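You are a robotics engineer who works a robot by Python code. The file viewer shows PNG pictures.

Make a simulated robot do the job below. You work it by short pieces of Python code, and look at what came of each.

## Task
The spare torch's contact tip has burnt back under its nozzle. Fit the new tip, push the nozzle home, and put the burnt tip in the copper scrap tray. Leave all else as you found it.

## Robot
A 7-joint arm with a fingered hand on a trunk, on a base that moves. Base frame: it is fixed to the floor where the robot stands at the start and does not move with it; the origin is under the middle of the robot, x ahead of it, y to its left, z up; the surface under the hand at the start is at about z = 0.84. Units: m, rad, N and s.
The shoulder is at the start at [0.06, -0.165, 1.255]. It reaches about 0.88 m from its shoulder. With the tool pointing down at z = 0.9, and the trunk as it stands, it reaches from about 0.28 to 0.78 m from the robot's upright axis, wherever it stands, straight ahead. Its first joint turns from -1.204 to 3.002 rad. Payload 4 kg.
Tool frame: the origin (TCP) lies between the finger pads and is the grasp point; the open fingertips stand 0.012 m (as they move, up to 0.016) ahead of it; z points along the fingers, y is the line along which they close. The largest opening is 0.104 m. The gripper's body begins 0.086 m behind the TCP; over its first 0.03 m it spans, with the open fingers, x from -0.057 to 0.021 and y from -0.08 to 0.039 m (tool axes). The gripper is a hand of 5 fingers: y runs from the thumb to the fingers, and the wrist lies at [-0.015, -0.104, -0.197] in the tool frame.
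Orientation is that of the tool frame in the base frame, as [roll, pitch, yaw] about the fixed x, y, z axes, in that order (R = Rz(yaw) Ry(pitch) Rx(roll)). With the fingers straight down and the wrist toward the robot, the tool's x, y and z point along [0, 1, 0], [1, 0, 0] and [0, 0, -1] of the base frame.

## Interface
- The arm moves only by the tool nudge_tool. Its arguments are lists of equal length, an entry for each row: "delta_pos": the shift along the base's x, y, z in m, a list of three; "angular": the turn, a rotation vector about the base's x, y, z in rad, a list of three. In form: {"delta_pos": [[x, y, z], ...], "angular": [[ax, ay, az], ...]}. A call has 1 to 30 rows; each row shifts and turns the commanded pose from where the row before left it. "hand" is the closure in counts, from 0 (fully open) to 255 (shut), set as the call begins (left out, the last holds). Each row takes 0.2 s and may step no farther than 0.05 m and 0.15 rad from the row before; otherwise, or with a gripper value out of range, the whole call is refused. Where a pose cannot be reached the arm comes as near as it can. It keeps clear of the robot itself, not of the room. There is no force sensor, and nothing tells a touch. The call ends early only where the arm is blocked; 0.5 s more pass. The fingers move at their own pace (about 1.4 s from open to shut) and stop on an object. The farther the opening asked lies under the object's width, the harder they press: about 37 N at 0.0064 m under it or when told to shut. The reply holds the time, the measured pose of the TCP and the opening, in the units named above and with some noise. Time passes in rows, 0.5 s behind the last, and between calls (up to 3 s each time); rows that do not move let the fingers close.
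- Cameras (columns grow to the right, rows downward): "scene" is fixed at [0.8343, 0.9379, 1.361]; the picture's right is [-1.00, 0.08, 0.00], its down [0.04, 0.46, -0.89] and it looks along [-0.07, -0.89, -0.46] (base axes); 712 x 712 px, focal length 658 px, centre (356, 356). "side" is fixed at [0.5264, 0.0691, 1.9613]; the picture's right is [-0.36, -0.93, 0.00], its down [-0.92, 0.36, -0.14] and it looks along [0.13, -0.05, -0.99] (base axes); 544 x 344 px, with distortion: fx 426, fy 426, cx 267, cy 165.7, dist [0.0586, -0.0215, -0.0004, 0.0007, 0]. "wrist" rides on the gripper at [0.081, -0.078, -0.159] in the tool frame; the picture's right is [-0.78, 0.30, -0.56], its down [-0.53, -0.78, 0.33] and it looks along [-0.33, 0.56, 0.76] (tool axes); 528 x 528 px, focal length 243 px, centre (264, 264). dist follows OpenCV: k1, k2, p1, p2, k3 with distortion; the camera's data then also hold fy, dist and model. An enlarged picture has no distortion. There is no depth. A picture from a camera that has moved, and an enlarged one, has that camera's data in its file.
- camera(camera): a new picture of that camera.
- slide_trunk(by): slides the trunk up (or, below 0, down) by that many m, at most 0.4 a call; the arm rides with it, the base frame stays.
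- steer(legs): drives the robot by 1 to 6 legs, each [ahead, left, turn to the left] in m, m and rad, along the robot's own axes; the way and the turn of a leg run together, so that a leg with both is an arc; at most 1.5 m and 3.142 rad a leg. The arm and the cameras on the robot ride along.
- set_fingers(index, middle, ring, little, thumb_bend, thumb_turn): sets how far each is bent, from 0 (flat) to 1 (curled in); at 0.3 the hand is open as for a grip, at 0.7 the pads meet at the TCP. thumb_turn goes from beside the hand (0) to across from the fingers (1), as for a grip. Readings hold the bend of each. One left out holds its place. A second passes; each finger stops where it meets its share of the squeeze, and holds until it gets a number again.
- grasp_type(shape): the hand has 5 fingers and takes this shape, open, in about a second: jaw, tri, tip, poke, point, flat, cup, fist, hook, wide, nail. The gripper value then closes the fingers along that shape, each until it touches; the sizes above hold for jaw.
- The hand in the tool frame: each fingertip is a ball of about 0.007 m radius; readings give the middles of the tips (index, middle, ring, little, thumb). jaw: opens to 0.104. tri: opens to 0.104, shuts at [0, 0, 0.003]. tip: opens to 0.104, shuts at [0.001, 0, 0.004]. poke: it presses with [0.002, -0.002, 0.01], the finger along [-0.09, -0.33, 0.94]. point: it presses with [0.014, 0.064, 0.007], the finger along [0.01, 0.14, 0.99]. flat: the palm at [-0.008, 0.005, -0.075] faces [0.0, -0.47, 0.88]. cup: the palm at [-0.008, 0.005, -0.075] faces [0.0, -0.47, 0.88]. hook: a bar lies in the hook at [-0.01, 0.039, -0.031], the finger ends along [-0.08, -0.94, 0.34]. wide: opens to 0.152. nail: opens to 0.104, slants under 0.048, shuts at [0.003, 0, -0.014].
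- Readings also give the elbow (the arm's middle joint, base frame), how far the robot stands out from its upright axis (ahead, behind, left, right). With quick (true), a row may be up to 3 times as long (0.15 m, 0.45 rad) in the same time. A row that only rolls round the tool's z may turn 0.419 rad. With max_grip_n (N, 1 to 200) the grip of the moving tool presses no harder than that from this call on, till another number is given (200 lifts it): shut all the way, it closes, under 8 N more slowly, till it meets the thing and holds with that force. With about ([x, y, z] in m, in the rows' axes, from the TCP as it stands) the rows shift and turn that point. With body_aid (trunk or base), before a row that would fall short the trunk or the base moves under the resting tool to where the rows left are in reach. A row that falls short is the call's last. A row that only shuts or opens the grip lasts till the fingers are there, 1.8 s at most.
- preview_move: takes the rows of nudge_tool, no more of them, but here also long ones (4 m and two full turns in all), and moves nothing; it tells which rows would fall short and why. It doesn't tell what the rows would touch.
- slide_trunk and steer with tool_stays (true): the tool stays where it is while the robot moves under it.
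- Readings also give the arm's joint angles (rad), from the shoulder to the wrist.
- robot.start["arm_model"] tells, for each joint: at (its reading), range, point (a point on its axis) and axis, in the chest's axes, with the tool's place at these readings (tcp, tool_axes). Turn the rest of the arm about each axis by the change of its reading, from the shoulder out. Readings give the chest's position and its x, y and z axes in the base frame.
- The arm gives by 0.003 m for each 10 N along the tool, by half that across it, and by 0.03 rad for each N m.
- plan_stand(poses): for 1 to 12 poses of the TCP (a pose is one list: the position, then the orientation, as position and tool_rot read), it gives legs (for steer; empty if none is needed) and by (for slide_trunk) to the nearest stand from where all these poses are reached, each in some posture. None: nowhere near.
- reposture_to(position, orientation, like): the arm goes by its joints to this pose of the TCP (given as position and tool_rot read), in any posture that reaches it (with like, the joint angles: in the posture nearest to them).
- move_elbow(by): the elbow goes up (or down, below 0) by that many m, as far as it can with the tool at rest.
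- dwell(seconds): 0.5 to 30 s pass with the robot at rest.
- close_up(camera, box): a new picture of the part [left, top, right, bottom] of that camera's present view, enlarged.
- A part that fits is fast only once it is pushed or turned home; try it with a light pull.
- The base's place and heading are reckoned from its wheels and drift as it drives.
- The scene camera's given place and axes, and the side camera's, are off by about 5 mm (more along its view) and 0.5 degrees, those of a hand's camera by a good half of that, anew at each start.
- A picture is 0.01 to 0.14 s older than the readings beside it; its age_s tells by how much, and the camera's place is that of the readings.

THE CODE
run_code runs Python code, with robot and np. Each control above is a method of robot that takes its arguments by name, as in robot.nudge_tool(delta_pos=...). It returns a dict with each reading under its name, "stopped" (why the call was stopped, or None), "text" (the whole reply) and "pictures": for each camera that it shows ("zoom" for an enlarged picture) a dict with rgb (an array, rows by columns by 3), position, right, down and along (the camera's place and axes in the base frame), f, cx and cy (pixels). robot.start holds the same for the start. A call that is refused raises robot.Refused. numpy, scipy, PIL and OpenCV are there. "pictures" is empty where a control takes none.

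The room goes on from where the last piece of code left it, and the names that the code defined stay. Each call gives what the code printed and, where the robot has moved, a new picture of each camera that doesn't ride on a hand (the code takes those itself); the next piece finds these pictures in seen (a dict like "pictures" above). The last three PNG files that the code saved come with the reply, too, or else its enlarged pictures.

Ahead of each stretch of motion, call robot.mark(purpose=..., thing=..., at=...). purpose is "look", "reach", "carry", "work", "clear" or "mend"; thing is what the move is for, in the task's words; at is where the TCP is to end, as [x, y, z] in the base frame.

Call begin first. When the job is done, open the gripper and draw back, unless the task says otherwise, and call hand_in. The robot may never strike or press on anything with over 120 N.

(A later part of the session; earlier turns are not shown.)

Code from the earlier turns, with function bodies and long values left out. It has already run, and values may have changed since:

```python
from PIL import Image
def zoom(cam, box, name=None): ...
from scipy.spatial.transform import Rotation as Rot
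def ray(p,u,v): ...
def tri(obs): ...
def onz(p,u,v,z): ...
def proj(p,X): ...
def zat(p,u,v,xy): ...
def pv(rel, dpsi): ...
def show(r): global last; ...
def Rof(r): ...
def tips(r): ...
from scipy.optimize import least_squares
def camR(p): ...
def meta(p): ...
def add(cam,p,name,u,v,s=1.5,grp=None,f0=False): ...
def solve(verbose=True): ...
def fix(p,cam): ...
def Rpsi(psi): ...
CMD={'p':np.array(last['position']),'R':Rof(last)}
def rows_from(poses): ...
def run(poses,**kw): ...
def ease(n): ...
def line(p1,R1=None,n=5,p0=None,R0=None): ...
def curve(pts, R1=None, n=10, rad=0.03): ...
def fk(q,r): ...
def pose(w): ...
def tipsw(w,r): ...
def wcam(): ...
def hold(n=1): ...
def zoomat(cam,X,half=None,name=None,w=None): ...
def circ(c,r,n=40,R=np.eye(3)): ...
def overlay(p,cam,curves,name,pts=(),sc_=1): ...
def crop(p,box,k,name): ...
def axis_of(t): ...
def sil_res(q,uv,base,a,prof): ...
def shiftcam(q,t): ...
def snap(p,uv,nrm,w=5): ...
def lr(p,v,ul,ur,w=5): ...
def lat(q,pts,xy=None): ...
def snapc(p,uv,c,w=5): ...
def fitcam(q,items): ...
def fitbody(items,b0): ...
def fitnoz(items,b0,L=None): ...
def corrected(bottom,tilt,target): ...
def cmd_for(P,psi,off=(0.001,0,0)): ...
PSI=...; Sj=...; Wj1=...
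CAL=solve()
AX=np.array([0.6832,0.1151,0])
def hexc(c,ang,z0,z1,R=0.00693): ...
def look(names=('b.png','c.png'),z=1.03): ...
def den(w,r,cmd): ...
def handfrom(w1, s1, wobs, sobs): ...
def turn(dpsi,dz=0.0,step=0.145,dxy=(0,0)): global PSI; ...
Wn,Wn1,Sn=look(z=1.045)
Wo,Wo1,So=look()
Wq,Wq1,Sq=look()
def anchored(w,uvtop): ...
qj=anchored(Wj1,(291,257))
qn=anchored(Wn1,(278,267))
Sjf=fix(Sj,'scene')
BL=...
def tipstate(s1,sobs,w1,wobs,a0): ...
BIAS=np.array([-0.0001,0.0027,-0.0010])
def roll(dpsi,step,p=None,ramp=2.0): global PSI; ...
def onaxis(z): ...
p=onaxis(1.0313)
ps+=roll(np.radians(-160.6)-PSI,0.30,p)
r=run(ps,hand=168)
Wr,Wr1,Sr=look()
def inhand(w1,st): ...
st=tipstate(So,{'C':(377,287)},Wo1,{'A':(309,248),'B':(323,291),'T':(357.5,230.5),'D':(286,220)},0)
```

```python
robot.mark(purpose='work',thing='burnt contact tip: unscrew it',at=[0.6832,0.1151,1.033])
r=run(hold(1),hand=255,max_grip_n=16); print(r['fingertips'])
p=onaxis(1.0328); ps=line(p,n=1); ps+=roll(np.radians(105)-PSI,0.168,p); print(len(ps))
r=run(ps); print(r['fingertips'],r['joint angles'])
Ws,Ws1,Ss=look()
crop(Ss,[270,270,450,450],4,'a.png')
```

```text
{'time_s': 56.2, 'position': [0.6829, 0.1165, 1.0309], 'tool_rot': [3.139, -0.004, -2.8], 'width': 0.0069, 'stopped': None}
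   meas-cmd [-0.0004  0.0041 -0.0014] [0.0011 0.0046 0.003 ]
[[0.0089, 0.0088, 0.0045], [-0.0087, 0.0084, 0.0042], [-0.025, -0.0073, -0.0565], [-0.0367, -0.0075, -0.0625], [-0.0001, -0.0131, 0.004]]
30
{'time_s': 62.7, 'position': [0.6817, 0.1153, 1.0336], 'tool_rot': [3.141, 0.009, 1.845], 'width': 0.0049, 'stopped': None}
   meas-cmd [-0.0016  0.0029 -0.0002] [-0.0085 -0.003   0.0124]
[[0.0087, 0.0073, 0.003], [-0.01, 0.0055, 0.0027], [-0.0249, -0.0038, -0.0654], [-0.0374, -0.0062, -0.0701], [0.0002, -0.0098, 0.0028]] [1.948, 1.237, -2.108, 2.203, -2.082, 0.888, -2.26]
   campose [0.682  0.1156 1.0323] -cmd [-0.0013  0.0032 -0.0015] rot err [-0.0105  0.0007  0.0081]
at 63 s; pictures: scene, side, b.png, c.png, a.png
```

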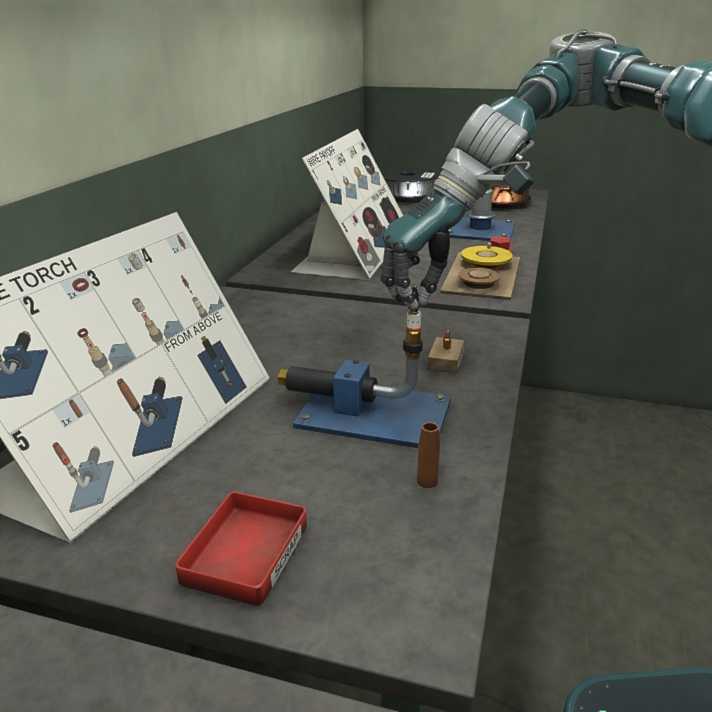

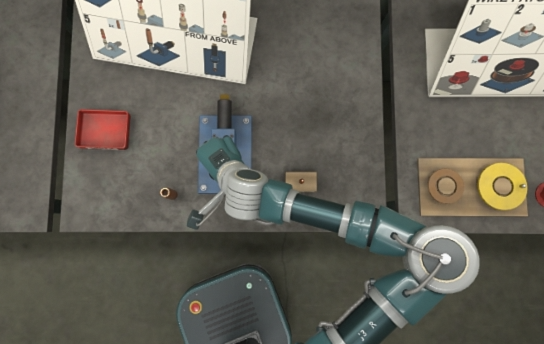

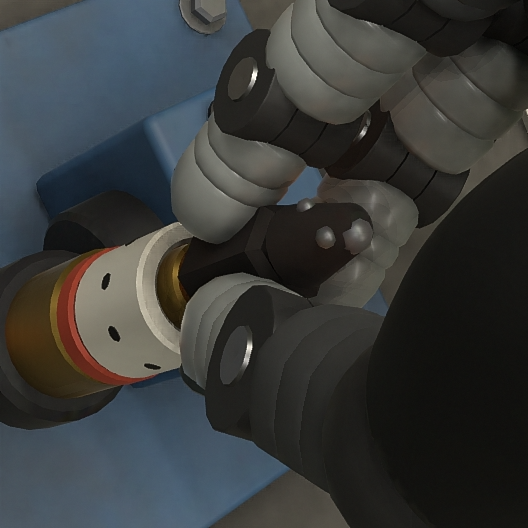

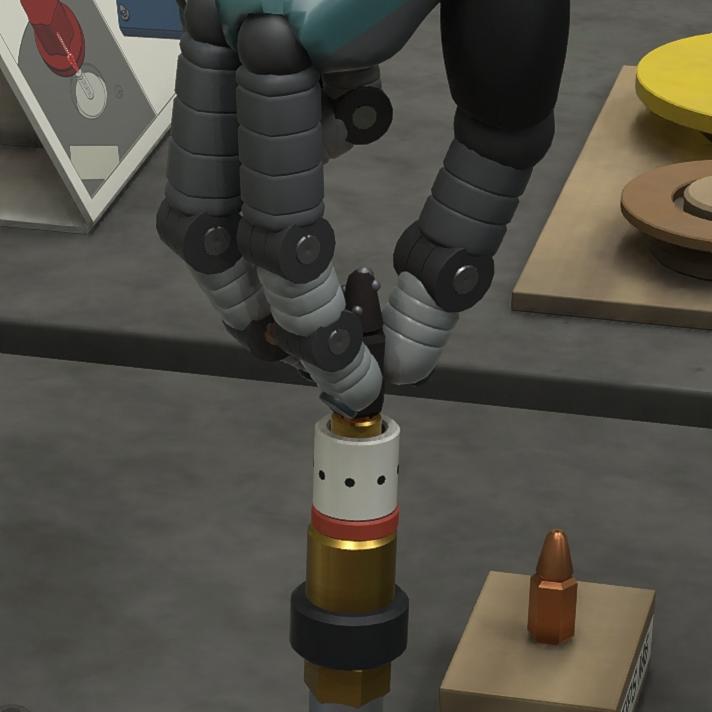

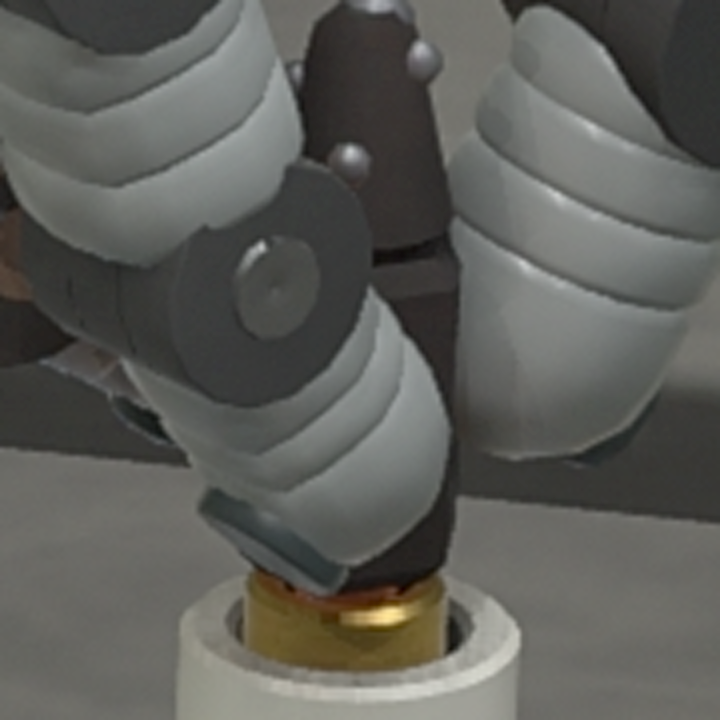

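```python
st=tipstate(Ss,{'B':(357.5,310),'C':(376,285),'T':(365,271)},Ws1,{'C':(325,237),'B':(305,206),'T':(358,234)},6.1); inhand(Ws1,st)
```

```text
turn 338.4 deg rise 0.90 mm [-0.0001  0.0001] [-0.1 -0.   0.6 -0.3 -0.7  0.4 -0.6  0.4  0.1 -0.8  0.6  0.4 -0.2 -0.2  0.2 -0.2  0.1]
hex in tool [-0.0004  0.0014  0.0052] tcp [0.6816 0.1152 1.0326]
at 63 s; pictures: none, as the robot has not moved
```

```python
def stroke(psi_start,psi_end,z_grip,z_turn,what,grip=16,step=0.168):
    robot.mark(purpose='reach',thing=what+': wind back for the next turn',at=[AX[0],AX[1],z_grip])
    p=onaxis(z_grip); ps=hold(1)+line(p,n=1); ps+=roll(np.radians(psi_start)-PSI,0.32,p)
    r=run(ps,hand=168)
    w,w1,s1=look((None,None)); pre=(w1,s1,r)
    robot.mark(purpose='work',thing=what,at=[AX[0],AX[1],z_turn])
    r=run(hold(1),hand=255,max_grip_n=grip); print(r['fingertips'])
    p=onaxis(z_turn); ps=line(p,n=1); ps+=roll(np.radians(psi_end)-PSI,step,p)
    r=run(ps); print(r['fingertips'],r['joint angles'])
    return pre
pre=stroke(-166,105,1.0318,1.0343,'burnt contact tip: unscrew it',step=0.172)
Wt,Wt1,St=look()
crop(St,[270,260,450,440],4,'a.png')
```

```text
{'time_s': 67.9, 'position': [0.6838, 0.1166, 1.031], 'tool_rot': [3.14, -0.002, -2.901], 'width': 0.0355, 'stopped': None}
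   meas-cmd [ 0.0005  0.0042 -0.0018] [ 0.0011  0.0023 -0.0038]
   campose [0.6839 0.1144 1.0318] -cmd [ 0.0006  0.002  -0.001 ] rot err [-0.001   0.0034 -0.0046]
{'time_s': 69.6, 'position': [0.6842, 0.1166, 1.0311], 'tool_rot': [3.138, 0.0, -2.897], 'width': 0.0064, 'stopped': None}
   meas-cmd [ 0.0009  0.0042 -0.0017] [0.0035 0.0009 0.0002]
[[0.0091, 0.0073, 0.0048], [-0.0091, 0.0082, 0.0038], [-0.0254, -0.0073, -0.0571], [-0.0363, -0.0081, -0.0627], [-0.0002, -0.0123, 0.002]]
{'time_s': 76.2, 'position': [0.682, 0.1145, 1.0335], 'tool_rot': [3.141, 0.002, 1.835], 'width': 0.0044, 'stopped': None}
   meas-cmd [-0.0013  0.0021 -0.0018] [-0.0018 -0.0011  0.0024]
[[0.0092, 0.0065, 0.0032], [-0.0099, 0.0045, 0.0034], [-0.0247, -0.0041, -0.0664], [-0.0364, -0.0049, -0.0709], [0.002, -0.0098, 0.0019]] [1.946, 1.237, -2.11, 2.201, -2.086, 0.883, -2.251]
   campose [0.6837 0.1154 1.0331] -cmd [ 0.0004  0.003  -0.0022] rot err [-0.0024  0.0012  0.003 ]
at 76 s; pictures: scene, side, b.png, c.png, a.png
```

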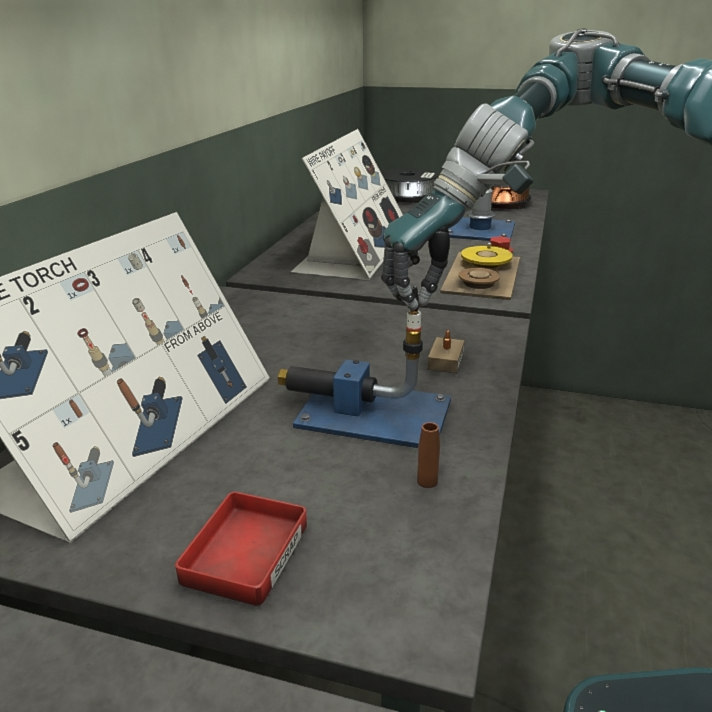

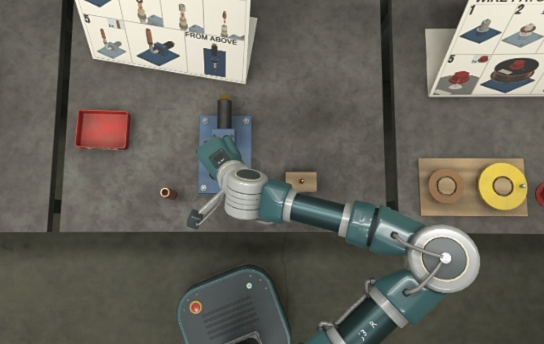

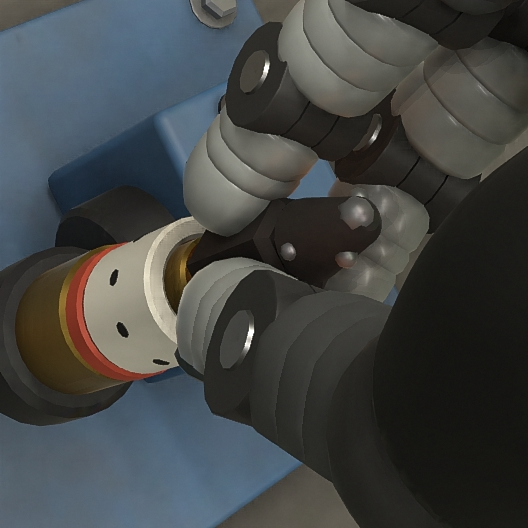

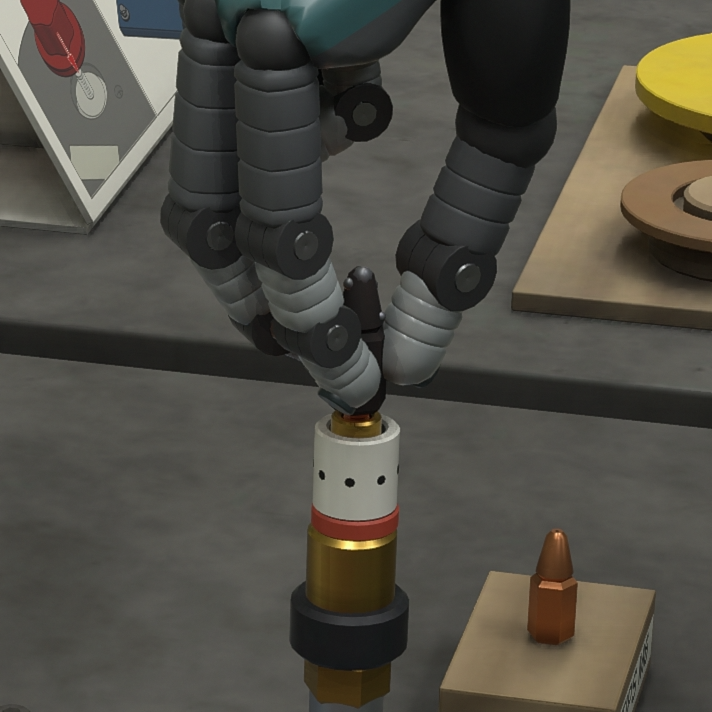

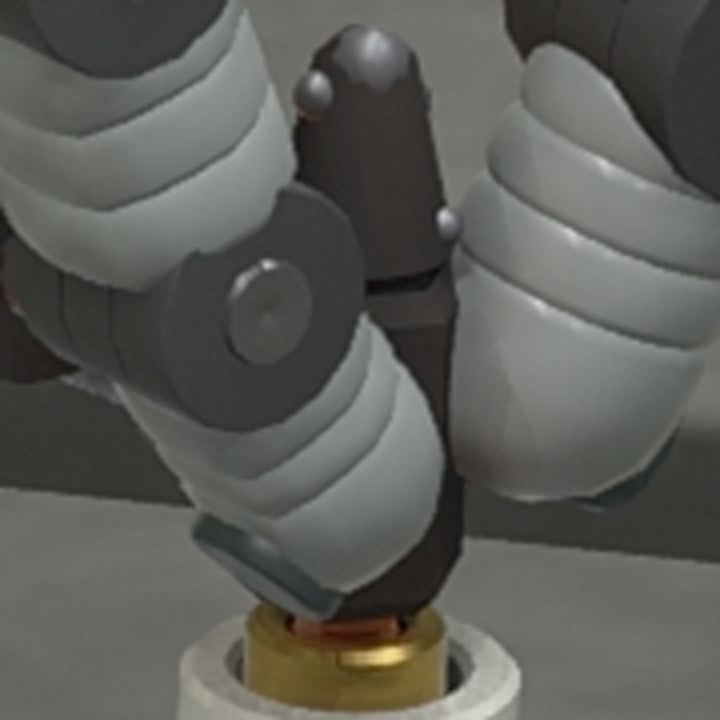

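```python
st=tipstate(St,{'D':(381.5,316),'C':(348.5,283),'T':(361.5,273)},Wt1,{'D':(288,252),'A':(345,259),'T':(357,211)},10.0); inhand(Wt1,st)
Image.fromarray(pre[0]['rgb']).save('a.png'); Image.fromarray(pre[1]['rgb']).save('b.png')
```

```text
turn 571.3 deg rise 1.11 mm [-0.0001  0.0002] [ 0.2 -0.4 -1.4  0.2  0.9  0.   0.   0.  -0.1 -0.9  0.1  1.1 -0.9 -0.9 -0.5 -0.2  0.5]
hex in tool [0.0011 0.0012 0.0047] tcp [0.6823 0.114  1.0323]
at 76 s; pictures: a.png, b.png
```

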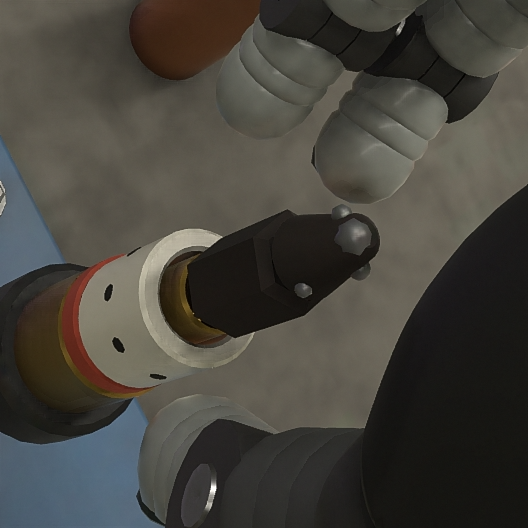

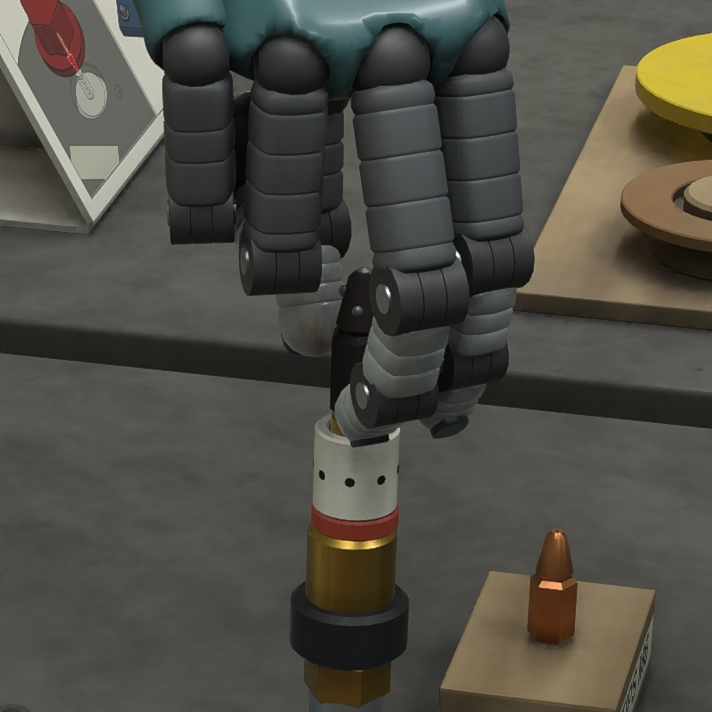

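```python
pre=stroke(-170,108,1.0325,1.0350,'burnt contact tip: unscrew it',grip=19,step=0.177)
Wu,Wu1,Su=look()
crop(Su,[270,260,450,440],4,'a.png')
```

```text
{'time_s': 81.5, 'position': [0.6835, 0.1158, 1.031], 'tool_rot': [3.134, -0.001, -2.961], 'width': 0.0376, 'stopped': None}
   meas-cmd [ 0.0002  0.0034 -0.0025] [0.0073 0.0023 0.0061]
   campose [0.6838 0.1143 1.0334] -cmd [ 0.0005  0.0019 -0.0001] rot err [ 0.006  -0.0003  0.0061]
{'time_s': 83.4, 'position': [0.6822, 0.1151, 1.0306], 'tool_rot': [3.134, -0.001, -2.959], 'width': 0.0058, 'stopped': None}
   meas-cmd [-0.0011  0.0027 -0.0029] [0.0073 0.0023 0.0081]
[[0.0082, 0.0066, 0.0041], [-0.0094, 0.008, 0.0028], [-0.0254, -0.0074, -0.058], [-0.036, -0.0078, -0.0638], [0.0005, -0.0108, 0.0021]]
{'time_s': 89.8, 'position': [0.6802, 0.1138, 1.0326], 'tool_rot': [-3.14, 0.0, 1.889], 'width': 0.0004, 'stopped': None}
   meas-cmd [-0.0031  0.0014 -0.0034] [-0.0005  0.0015  0.004 ]
[[0.009, 0.0046, 0.004], [-0.0091, 0.0032, 0.0022], [-0.0251, -0.0052, -0.0657], [-0.0367, -0.0063, -0.0717], [0.0079, -0.0057, 0.002]] [1.99, 1.239, -2.155, 2.187, -2.032, 0.843, -2.337]
   campose [0.6798 0.1144 1.0332] -cmd [-0.0035  0.002  -0.0028] rot err [-0.0022  0.0073  0.0055]
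at 90 s; pictures: scene, side, b.png, c.png, a.png
```

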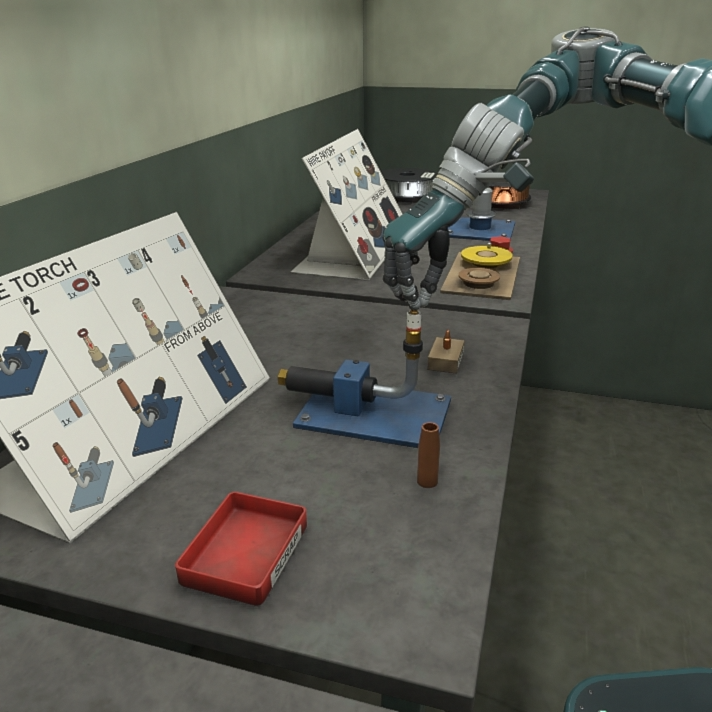

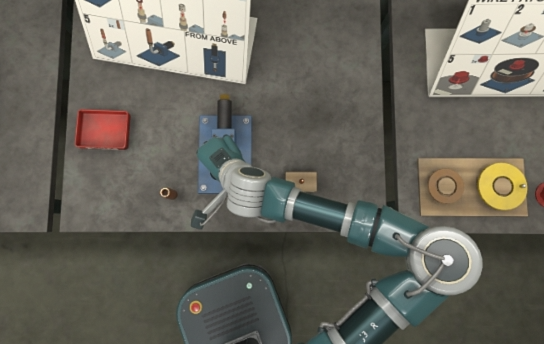

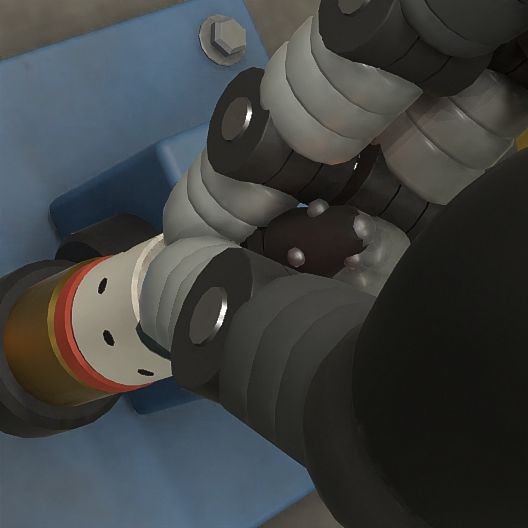

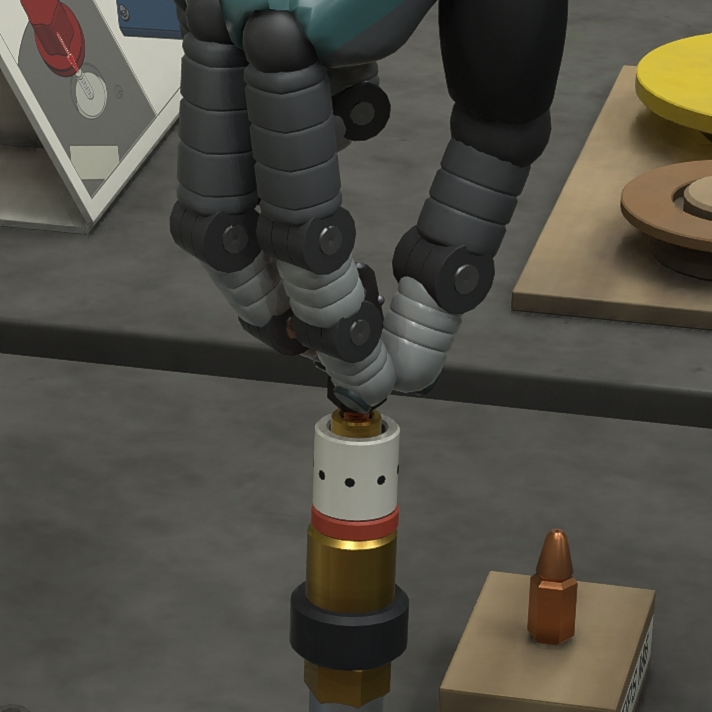

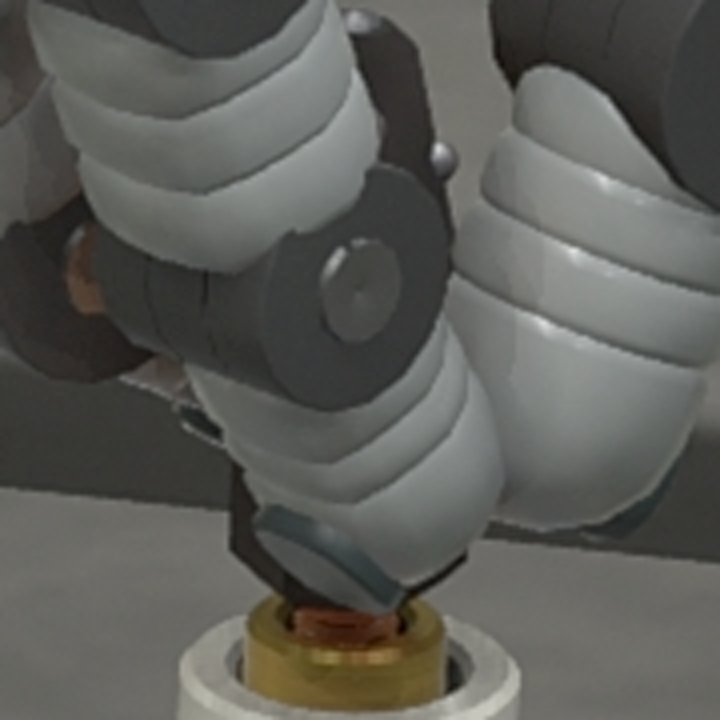

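```python
st=tipstate(Su,{'B':(381,299.5),'T':(358.5,267)},Wu1,{'A':(318,208),'B':(295,257),'C':(352,261),'T':(363,225)},14.1); inhand(Wu1,st)
Image.fromarray(pre[0]['rgb']).save('a.png'); Image.fromarray(pre[1]['rgb']).save('b.png')
```

```text
turn 787.6 deg rise 1.95 mm [0.0002 0.    ] [ 0.8 -0.2 -0.4  0.2 -0.3  0.3  0.1 -0.9  0.8 -0.2 -0.5  0.8  0.2 -0.6  0.1  0.5  0.1]
hex in tool [0.0006 0.0038 0.0049] tcp [0.6801 0.1134 1.0334]
at 90 s; pictures: a.png, b.png
```

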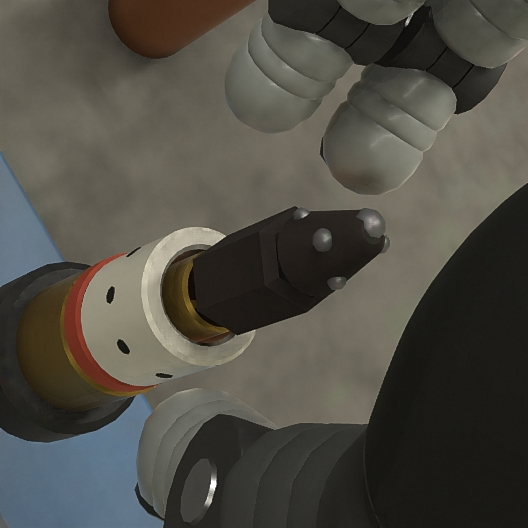

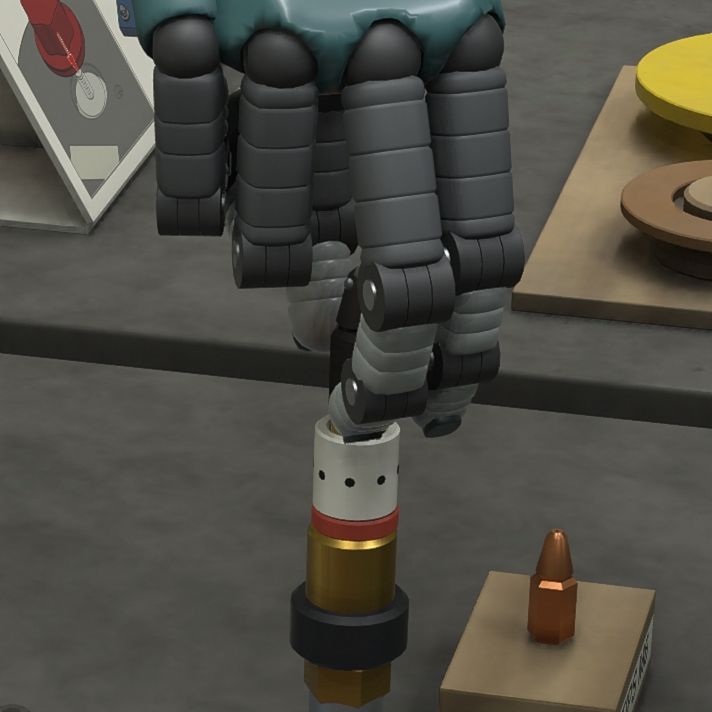

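```python
def stroke(psi_start,psi_end,z_grip,z_turn,what,grip=13,step=0.19,z_end=None):
    robot.mark(purpose='reach',thing=what+': wind back for the next turn',at=[AX[0],AX[1],z_grip])
    p=onaxis(z_grip); ps=hold(1)+line(p,n=1); ps+=roll(np.radians(psi_start)-PSI,0.32,p)
    r=run(ps,hand=168)
    w,w1,s1=look((None,None)); pre=(w1,s1,r)
    robot.mark(purpose='work',thing=what,at=[AX[0],AX[1],z_end or z_turn])
    r=run(hold(1),hand=255,max_grip_n=grip); print(r['fingertips'])
    p=onaxis(z_turn); ps=line(p,n=1); ps+=roll(np.radians(psi_end)-PSI,step,p)
    if z_end: ps[-1]=(onaxis(z_end),ps[-1][1])
    r=run(ps); print(r['fingertips'],r['joint angles'])
    return pre
pre=stroke(-194,100,1.0332,1.0342,'burnt contact tip: unscrew it',z_end=1.0368)
Wv,Wv1,Sv=look()
crop(Sv,[270,260,450,440],4,'a.png')
```

```text
{'time_s': 95.4, 'position': [0.6837, 0.1164, 1.0335], 'tool_rot': [3.133, 0.004, 2.896], 'width': 0.0356, 'stopped': None}
   meas-cmd [ 0.0004  0.004  -0.0007] [ 0.0074 -0.006  -0.0012]
   campose [0.6832 0.1142 1.0342] -cmd [-0.0001  0.0018 -0.    ] rot err [ 0.0055 -0.0028  0.0008]
{'time_s': 97.3, 'position': [0.6828, 0.1155, 1.033], 'tool_rot': [3.136, 0.0, 2.905], 'width': 0.0058, 'stopped': None}
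   meas-cmd [-0.0005  0.0031 -0.0012] [ 0.0054 -0.0013  0.0078]
[[0.0089, 0.0079, 0.0037], [-0.008, 0.0095, 0.0038], [-0.0249, -0.0076, -0.0568], [-0.0361, -0.008, -0.063], [-0.0005, -0.0123, 0.003]]
{'time_s': 103.7, 'position': [0.6843, 0.1174, 1.0336], 'tool_rot': [-3.141, 0.003, 1.755], 'width': 0.005, 'stopped': None}
   meas-cmd [ 0.001   0.005  -0.0042] [-0.0031  0.      0.0097]
[[0.0085, 0.0073, 0.004], [-0.0085, 0.0082, 0.0041], [-0.0256, -0.0036, -0.0656], [-0.0372, -0.005, -0.0699], [0.0001, -0.0108, 0.0036]] [1.943, 1.218, -2.108, 2.215, -2.14, 0.934, -2.126]
   campose [0.6825 0.1168 1.0353] -cmd [-0.0008  0.0044 -0.0025] rot err [-0.0021  0.0014  0.0099]
at 104 s; pictures: scene, side, b.png, c.png, a.png
```

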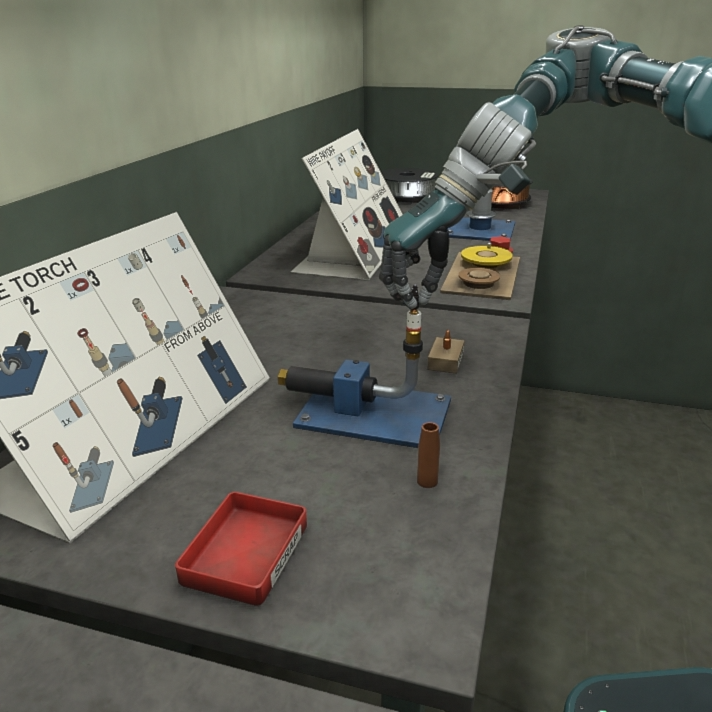

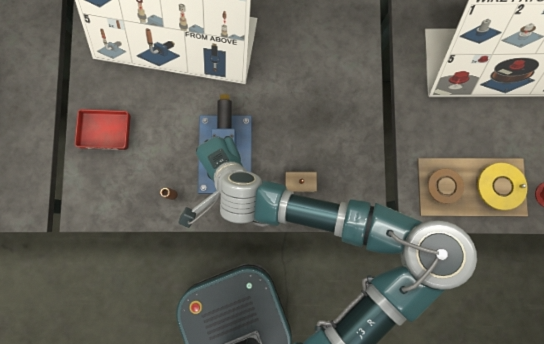

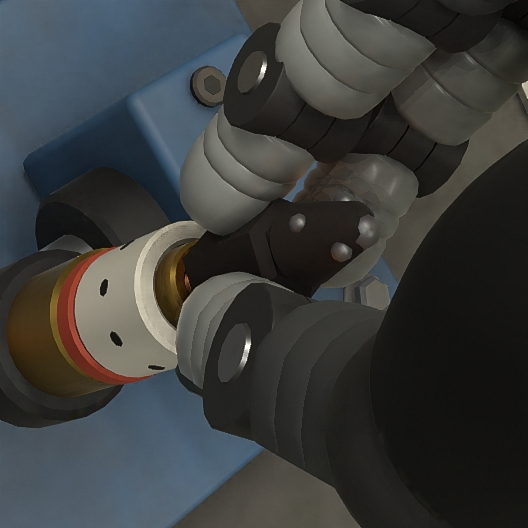

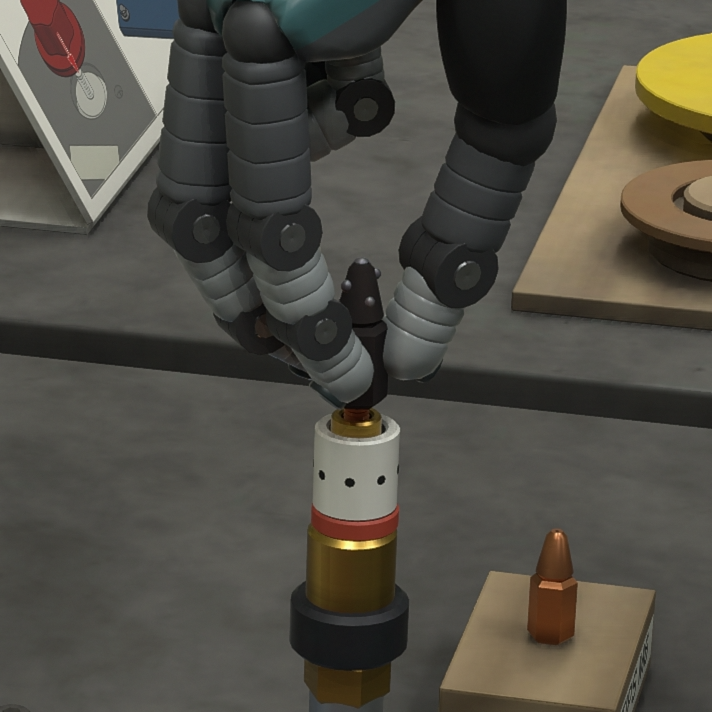

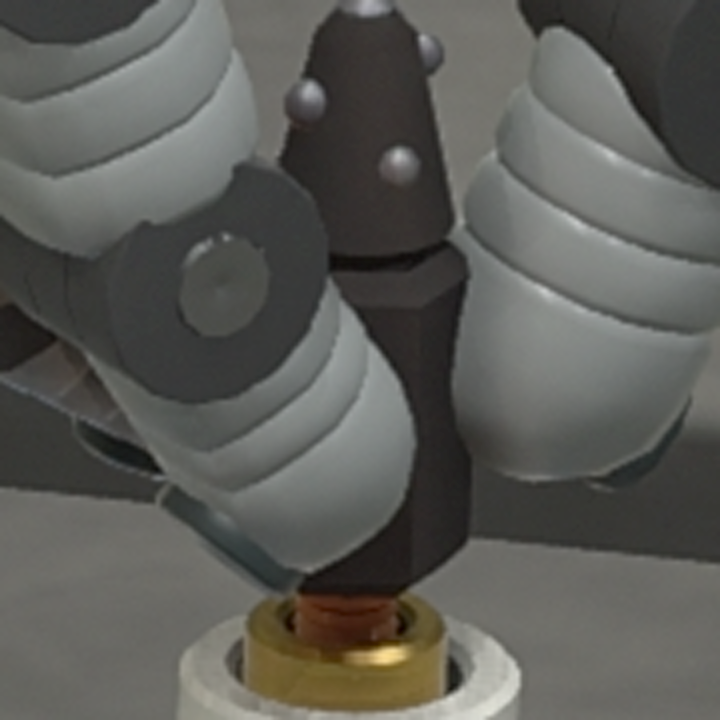

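```python
st=tipstate(Sv,{'A':(346.5,285.5),'B':(370,301),'C':(376.5,273),'T':(361,261)},Wv1,{'B':(296,222),'C':(341,251),'T':(367,229)},18.9); inhand(Wv1,st)
```

```text
turn 1094.7 deg rise 3.08 mm [0.0002 0.    ] [-0.1  0.5  0.2 -0.4  0.4 -0.9 -0.2  0.8  0.4 -0.4 -0.4  0.6  0.  -0.1 -0.1 -0.5  0.1  0.5  0.1]
hex in tool [-0.0012  0.0009  0.0059] tcp [0.6824 0.1161 1.0355]
at 104 s; pictures: none, as the robot has not moved
```

```python
pre=stroke(-189,105,1.0340,1.0350,'burnt contact tip: unscrew it',z_end=1.0376)
Wv,Wv1,Sv=look()
crop(Sv,[270,250,450,430],4,'a.png')
```

```text
{'time_s': 109.2, 'position': [0.6844, 0.1165, 1.0327], 'tool_rot': [3.138, -0.001, 2.993], 'width': 0.0374, 'stopped': None}
   meas-cmd [ 0.0011  0.0041 -0.0023] [0.0037 0.0004 0.0085]
   campose [0.6834 0.1156 1.0333] -cmd [ 0.0001  0.0032 -0.0017] rot err [0.0007 0.0019 0.0064]
{'time_s': 111.1, 'position': [0.6841, 0.1165, 1.0328], 'tool_rot': [3.138, -0.001, 2.994], 'width': 0.0067, 'stopped': None}
   meas-cmd [ 0.0008  0.0041 -0.0022] [0.0037 0.0004 0.0095]
[[0.0076, 0.0076, 0.0039], [-0.0088, 0.0087, 0.0042], [-0.025, -0.0071, -0.0557], [-0.0355, -0.0079, -0.0624], [0.0001, -0.0134, 0.0027]]
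{'time_s': 117.6, 'position': [0.6826, 0.116, 1.0349], 'tool_rot': [3.138, 0.006, 1.845], 'width': 0.0029, 'stopped': None}
   meas-cmd [-0.0007  0.0036 -0.0037] [-0.0048 -0.0051  0.0124]
[[0.0089, 0.0069, 0.0048], [-0.0086, 0.0065, 0.0039], [-0.0242, -0.0032, -0.0664], [-0.0374, -0.006, -0.0704], [-0.0007, -0.0097, 0.0034]] [1.997, 1.23, -2.162, 2.199, -2.077, 0.866, -2.257]
   campose [0.6816 0.1146 1.0348] -cmd [-0.0017  0.0022 -0.0038] rot err [-0.005  -0.0017  0.0132]
at 118 s; pictures: scene, side, b.png, c.png, a.png
```

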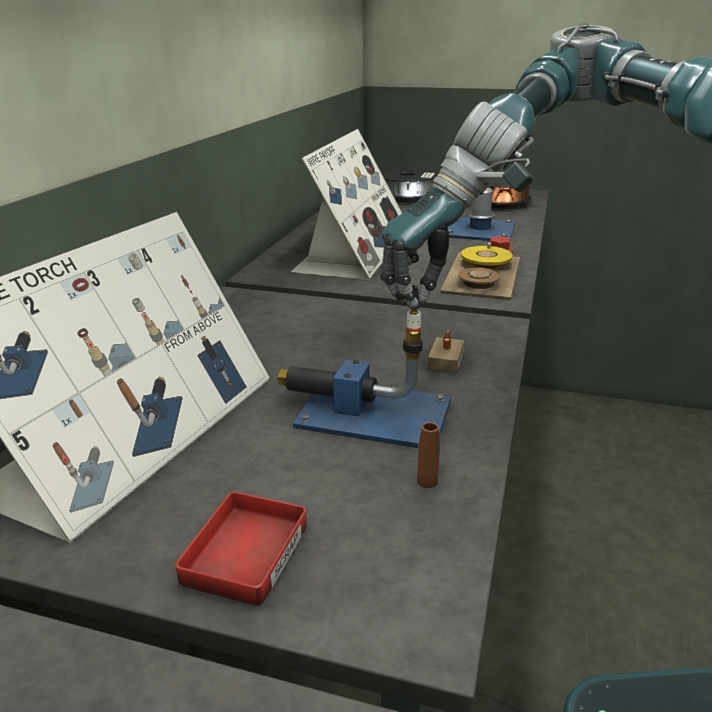

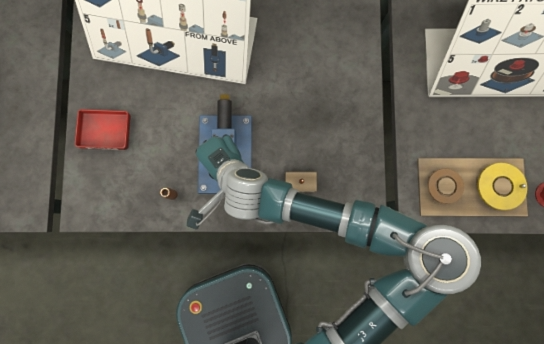

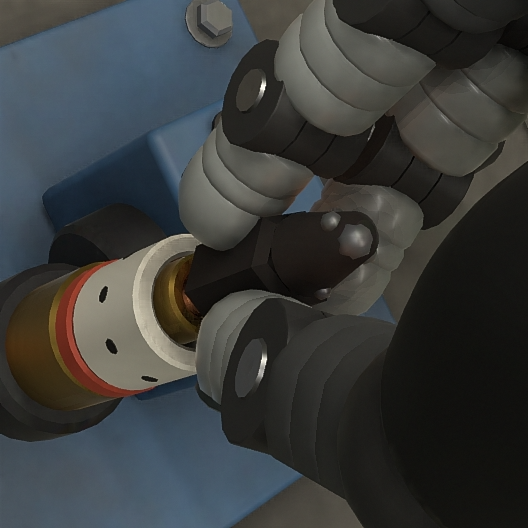

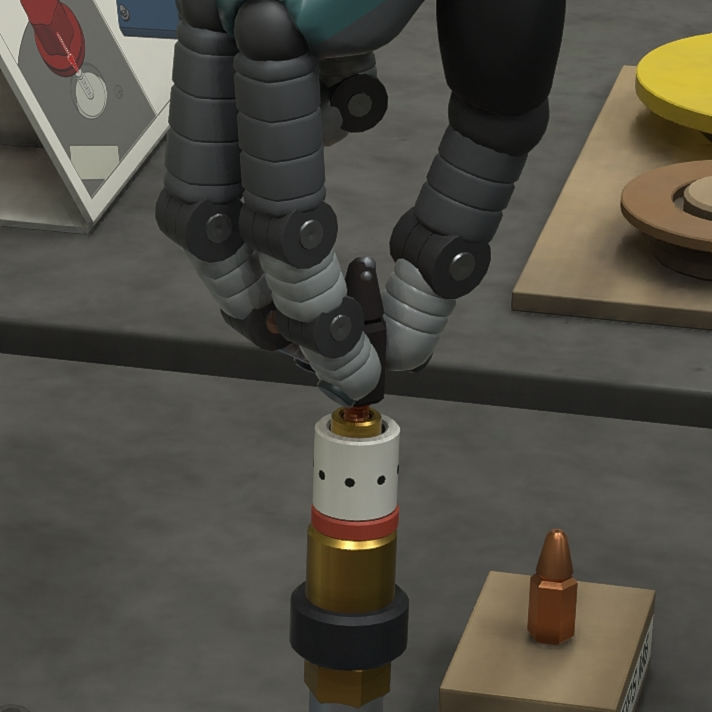

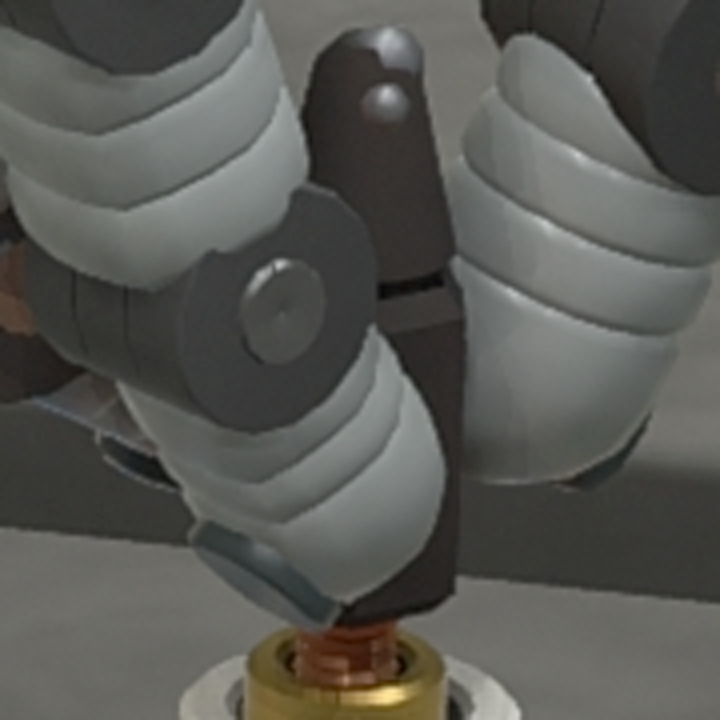

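```python
st=tipstate(Sv,{'C':(366,275.5),'T':(368,262)},Wv1,{'C':(329,220),'D':(321,295),'T':(355,240)},23.9); inhand(Wv1,st)
```

```text
turn 1361.9 deg rise 3.61 mm [-0.0005  0.0001] [-0.1  0.6 -0.5 -0.5 -0.1 -0.3 -0.  -0.5  0.3  0.7  0.7 -0.1  0.5 -1.   0.1]
hex in tool [0.0007 0.0002 0.0053] tcp [0.6827 0.1144 1.0355]
at 118 s; pictures: none, as the robot has not moved
```

```python
pre=stroke(-163,108,1.0348,1.0358,'burnt contact tip: unscrew it',z_end=1.0384,step=0.18)
Wv,Wv1,Sv=look()
crop(Sv,[270,250,450,430],4,'a.png')
```

```text
{'time_s': 122.7, 'position': [0.684, 0.1158, 1.0351], 'tool_rot': [3.137, -0.004, -2.847], 'width': 0.0369, 'stopped': None}
   meas-cmd [ 0.0007  0.0034 -0.0007] [ 0.0032  0.0052 -0.0021]
   campose [0.6841 0.1149 1.0361] -cmd [0.0008 0.0025 0.0003] rot err [ 0.0011  0.0041 -0.0021]
{'time_s': 124.7, 'position': [0.6844, 0.1159, 1.035], 'tool_rot': [3.136, -0.002, -2.841], 'width': 0.007, 'stopped': None}
   meas-cmd [ 0.0011  0.0035 -0.0008] [0.0048 0.0036 0.0039]
[[0.0087, 0.0086, 0.0039], [-0.0094, 0.0082, 0.0025], [-0.0248, -0.007, -0.0575], [-0.0362, -0.0079, -0.064], [-0.0004, -0.0118, 0.0025]]
{'time_s': 131.1, 'position': [0.683, 0.1154, 1.0362], 'tool_rot': [3.139, -0.001, 1.892], 'width': 0.0039, 'stopped': None}
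   meas-cmd [-0.0003  0.003  -0.0032] [ 0.0018 -0.0022  0.007 ]
[[0.0102, 0.0073, 0.0033], [-0.0103, 0.0042, 0.0025], [-0.0252, -0.004, -0.0651], [-0.0374, -0.0057, -0.07], [0.0, -0.0097, 0.0021]] [2.012, 1.236, -2.175, 2.185, -2.028, 0.834, -2.335]
   campose [0.6833 0.1133 1.0383] -cmd [-0.      0.0009 -0.0011] rot err [-0.0008  0.0002  0.0079]
at 131 s; pictures: scene, side, b.png, c.png, a.png
```

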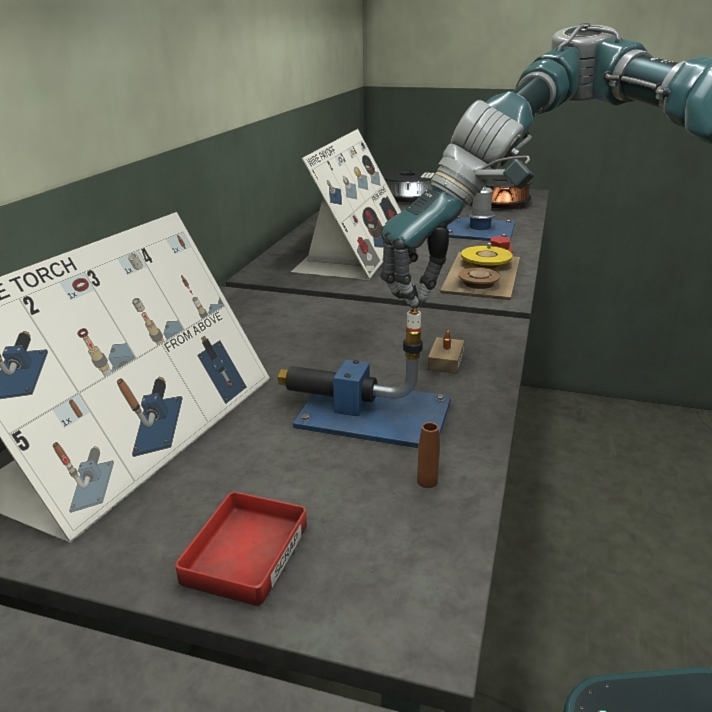

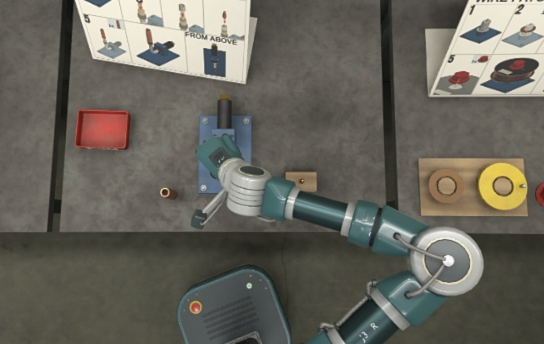

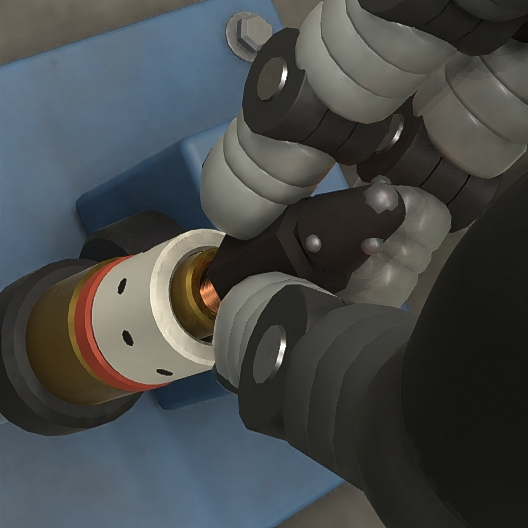

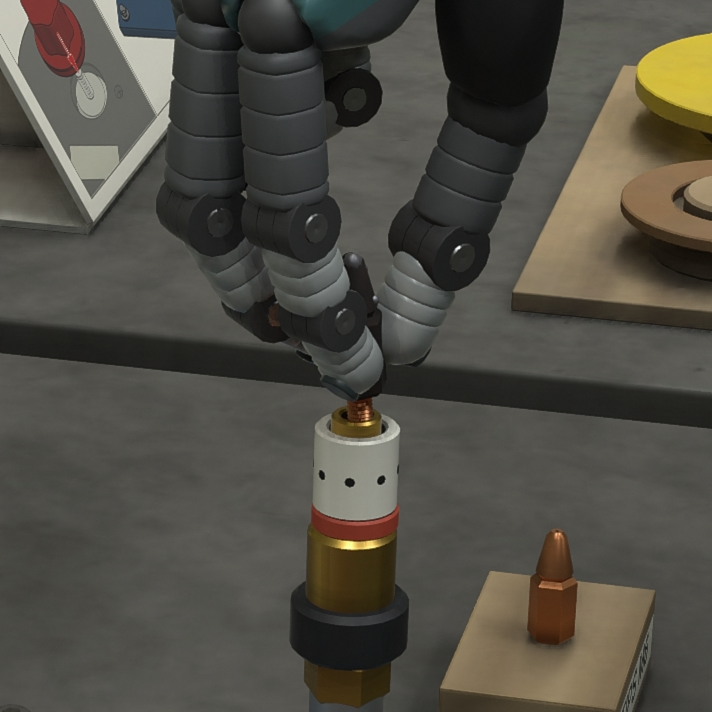

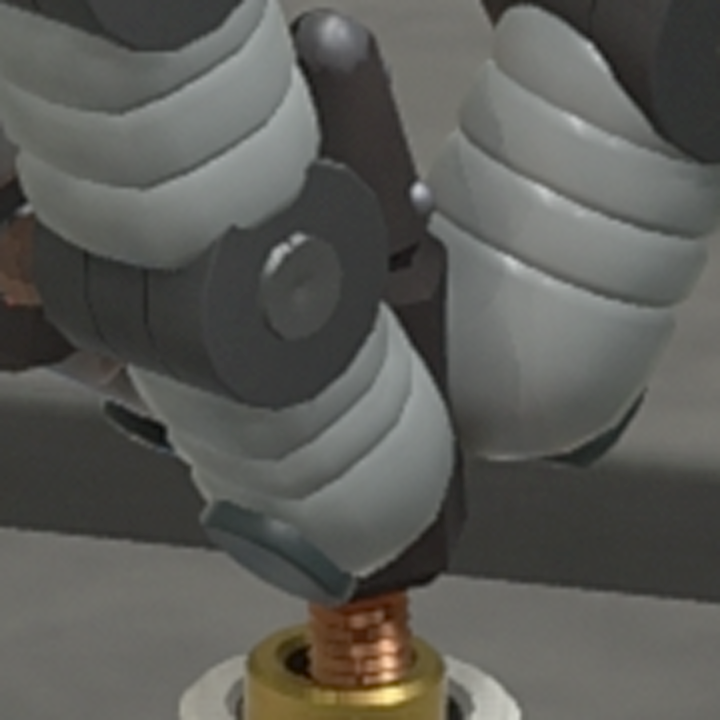

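```python
robot.mark(purpose='carry',thing='burnt contact tip: to the scrap tray',at=[0.905,0.37,0.885])
r=run(line(CMD['p']+[0,0,0.022],n=5)); print(r['fingertips'])
Ww,Ww1,Sw=look(z=1.035)
crop(Sw,[270,200,450,480],3,'a.png')
```

```text
{'time_s': 132.6, 'position': [0.685, 0.1154, 1.0613], 'tool_rot': [3.139, 0.0, 1.894], 'width': 0.0027, 'stopped': None}
   meas-cmd [ 0.0017  0.003  -0.0001] [ 0.0008 -0.0025  0.009 ]
[[0.0104, 0.0084, 0.0038], [-0.0089, 0.0061, 0.0034], [-0.0252, -0.004, -0.0651], [-0.0374, -0.0057, -0.07], [0.0011, -0.0091, 0.0026]]
   campose [0.683  0.1143 1.0611] -cmd [-0.0003  0.0019 -0.0003] rot err [0.002  0.0023 0.0042]
at 133 s; pictures: scene, side, b.png, c.png, a.png
```

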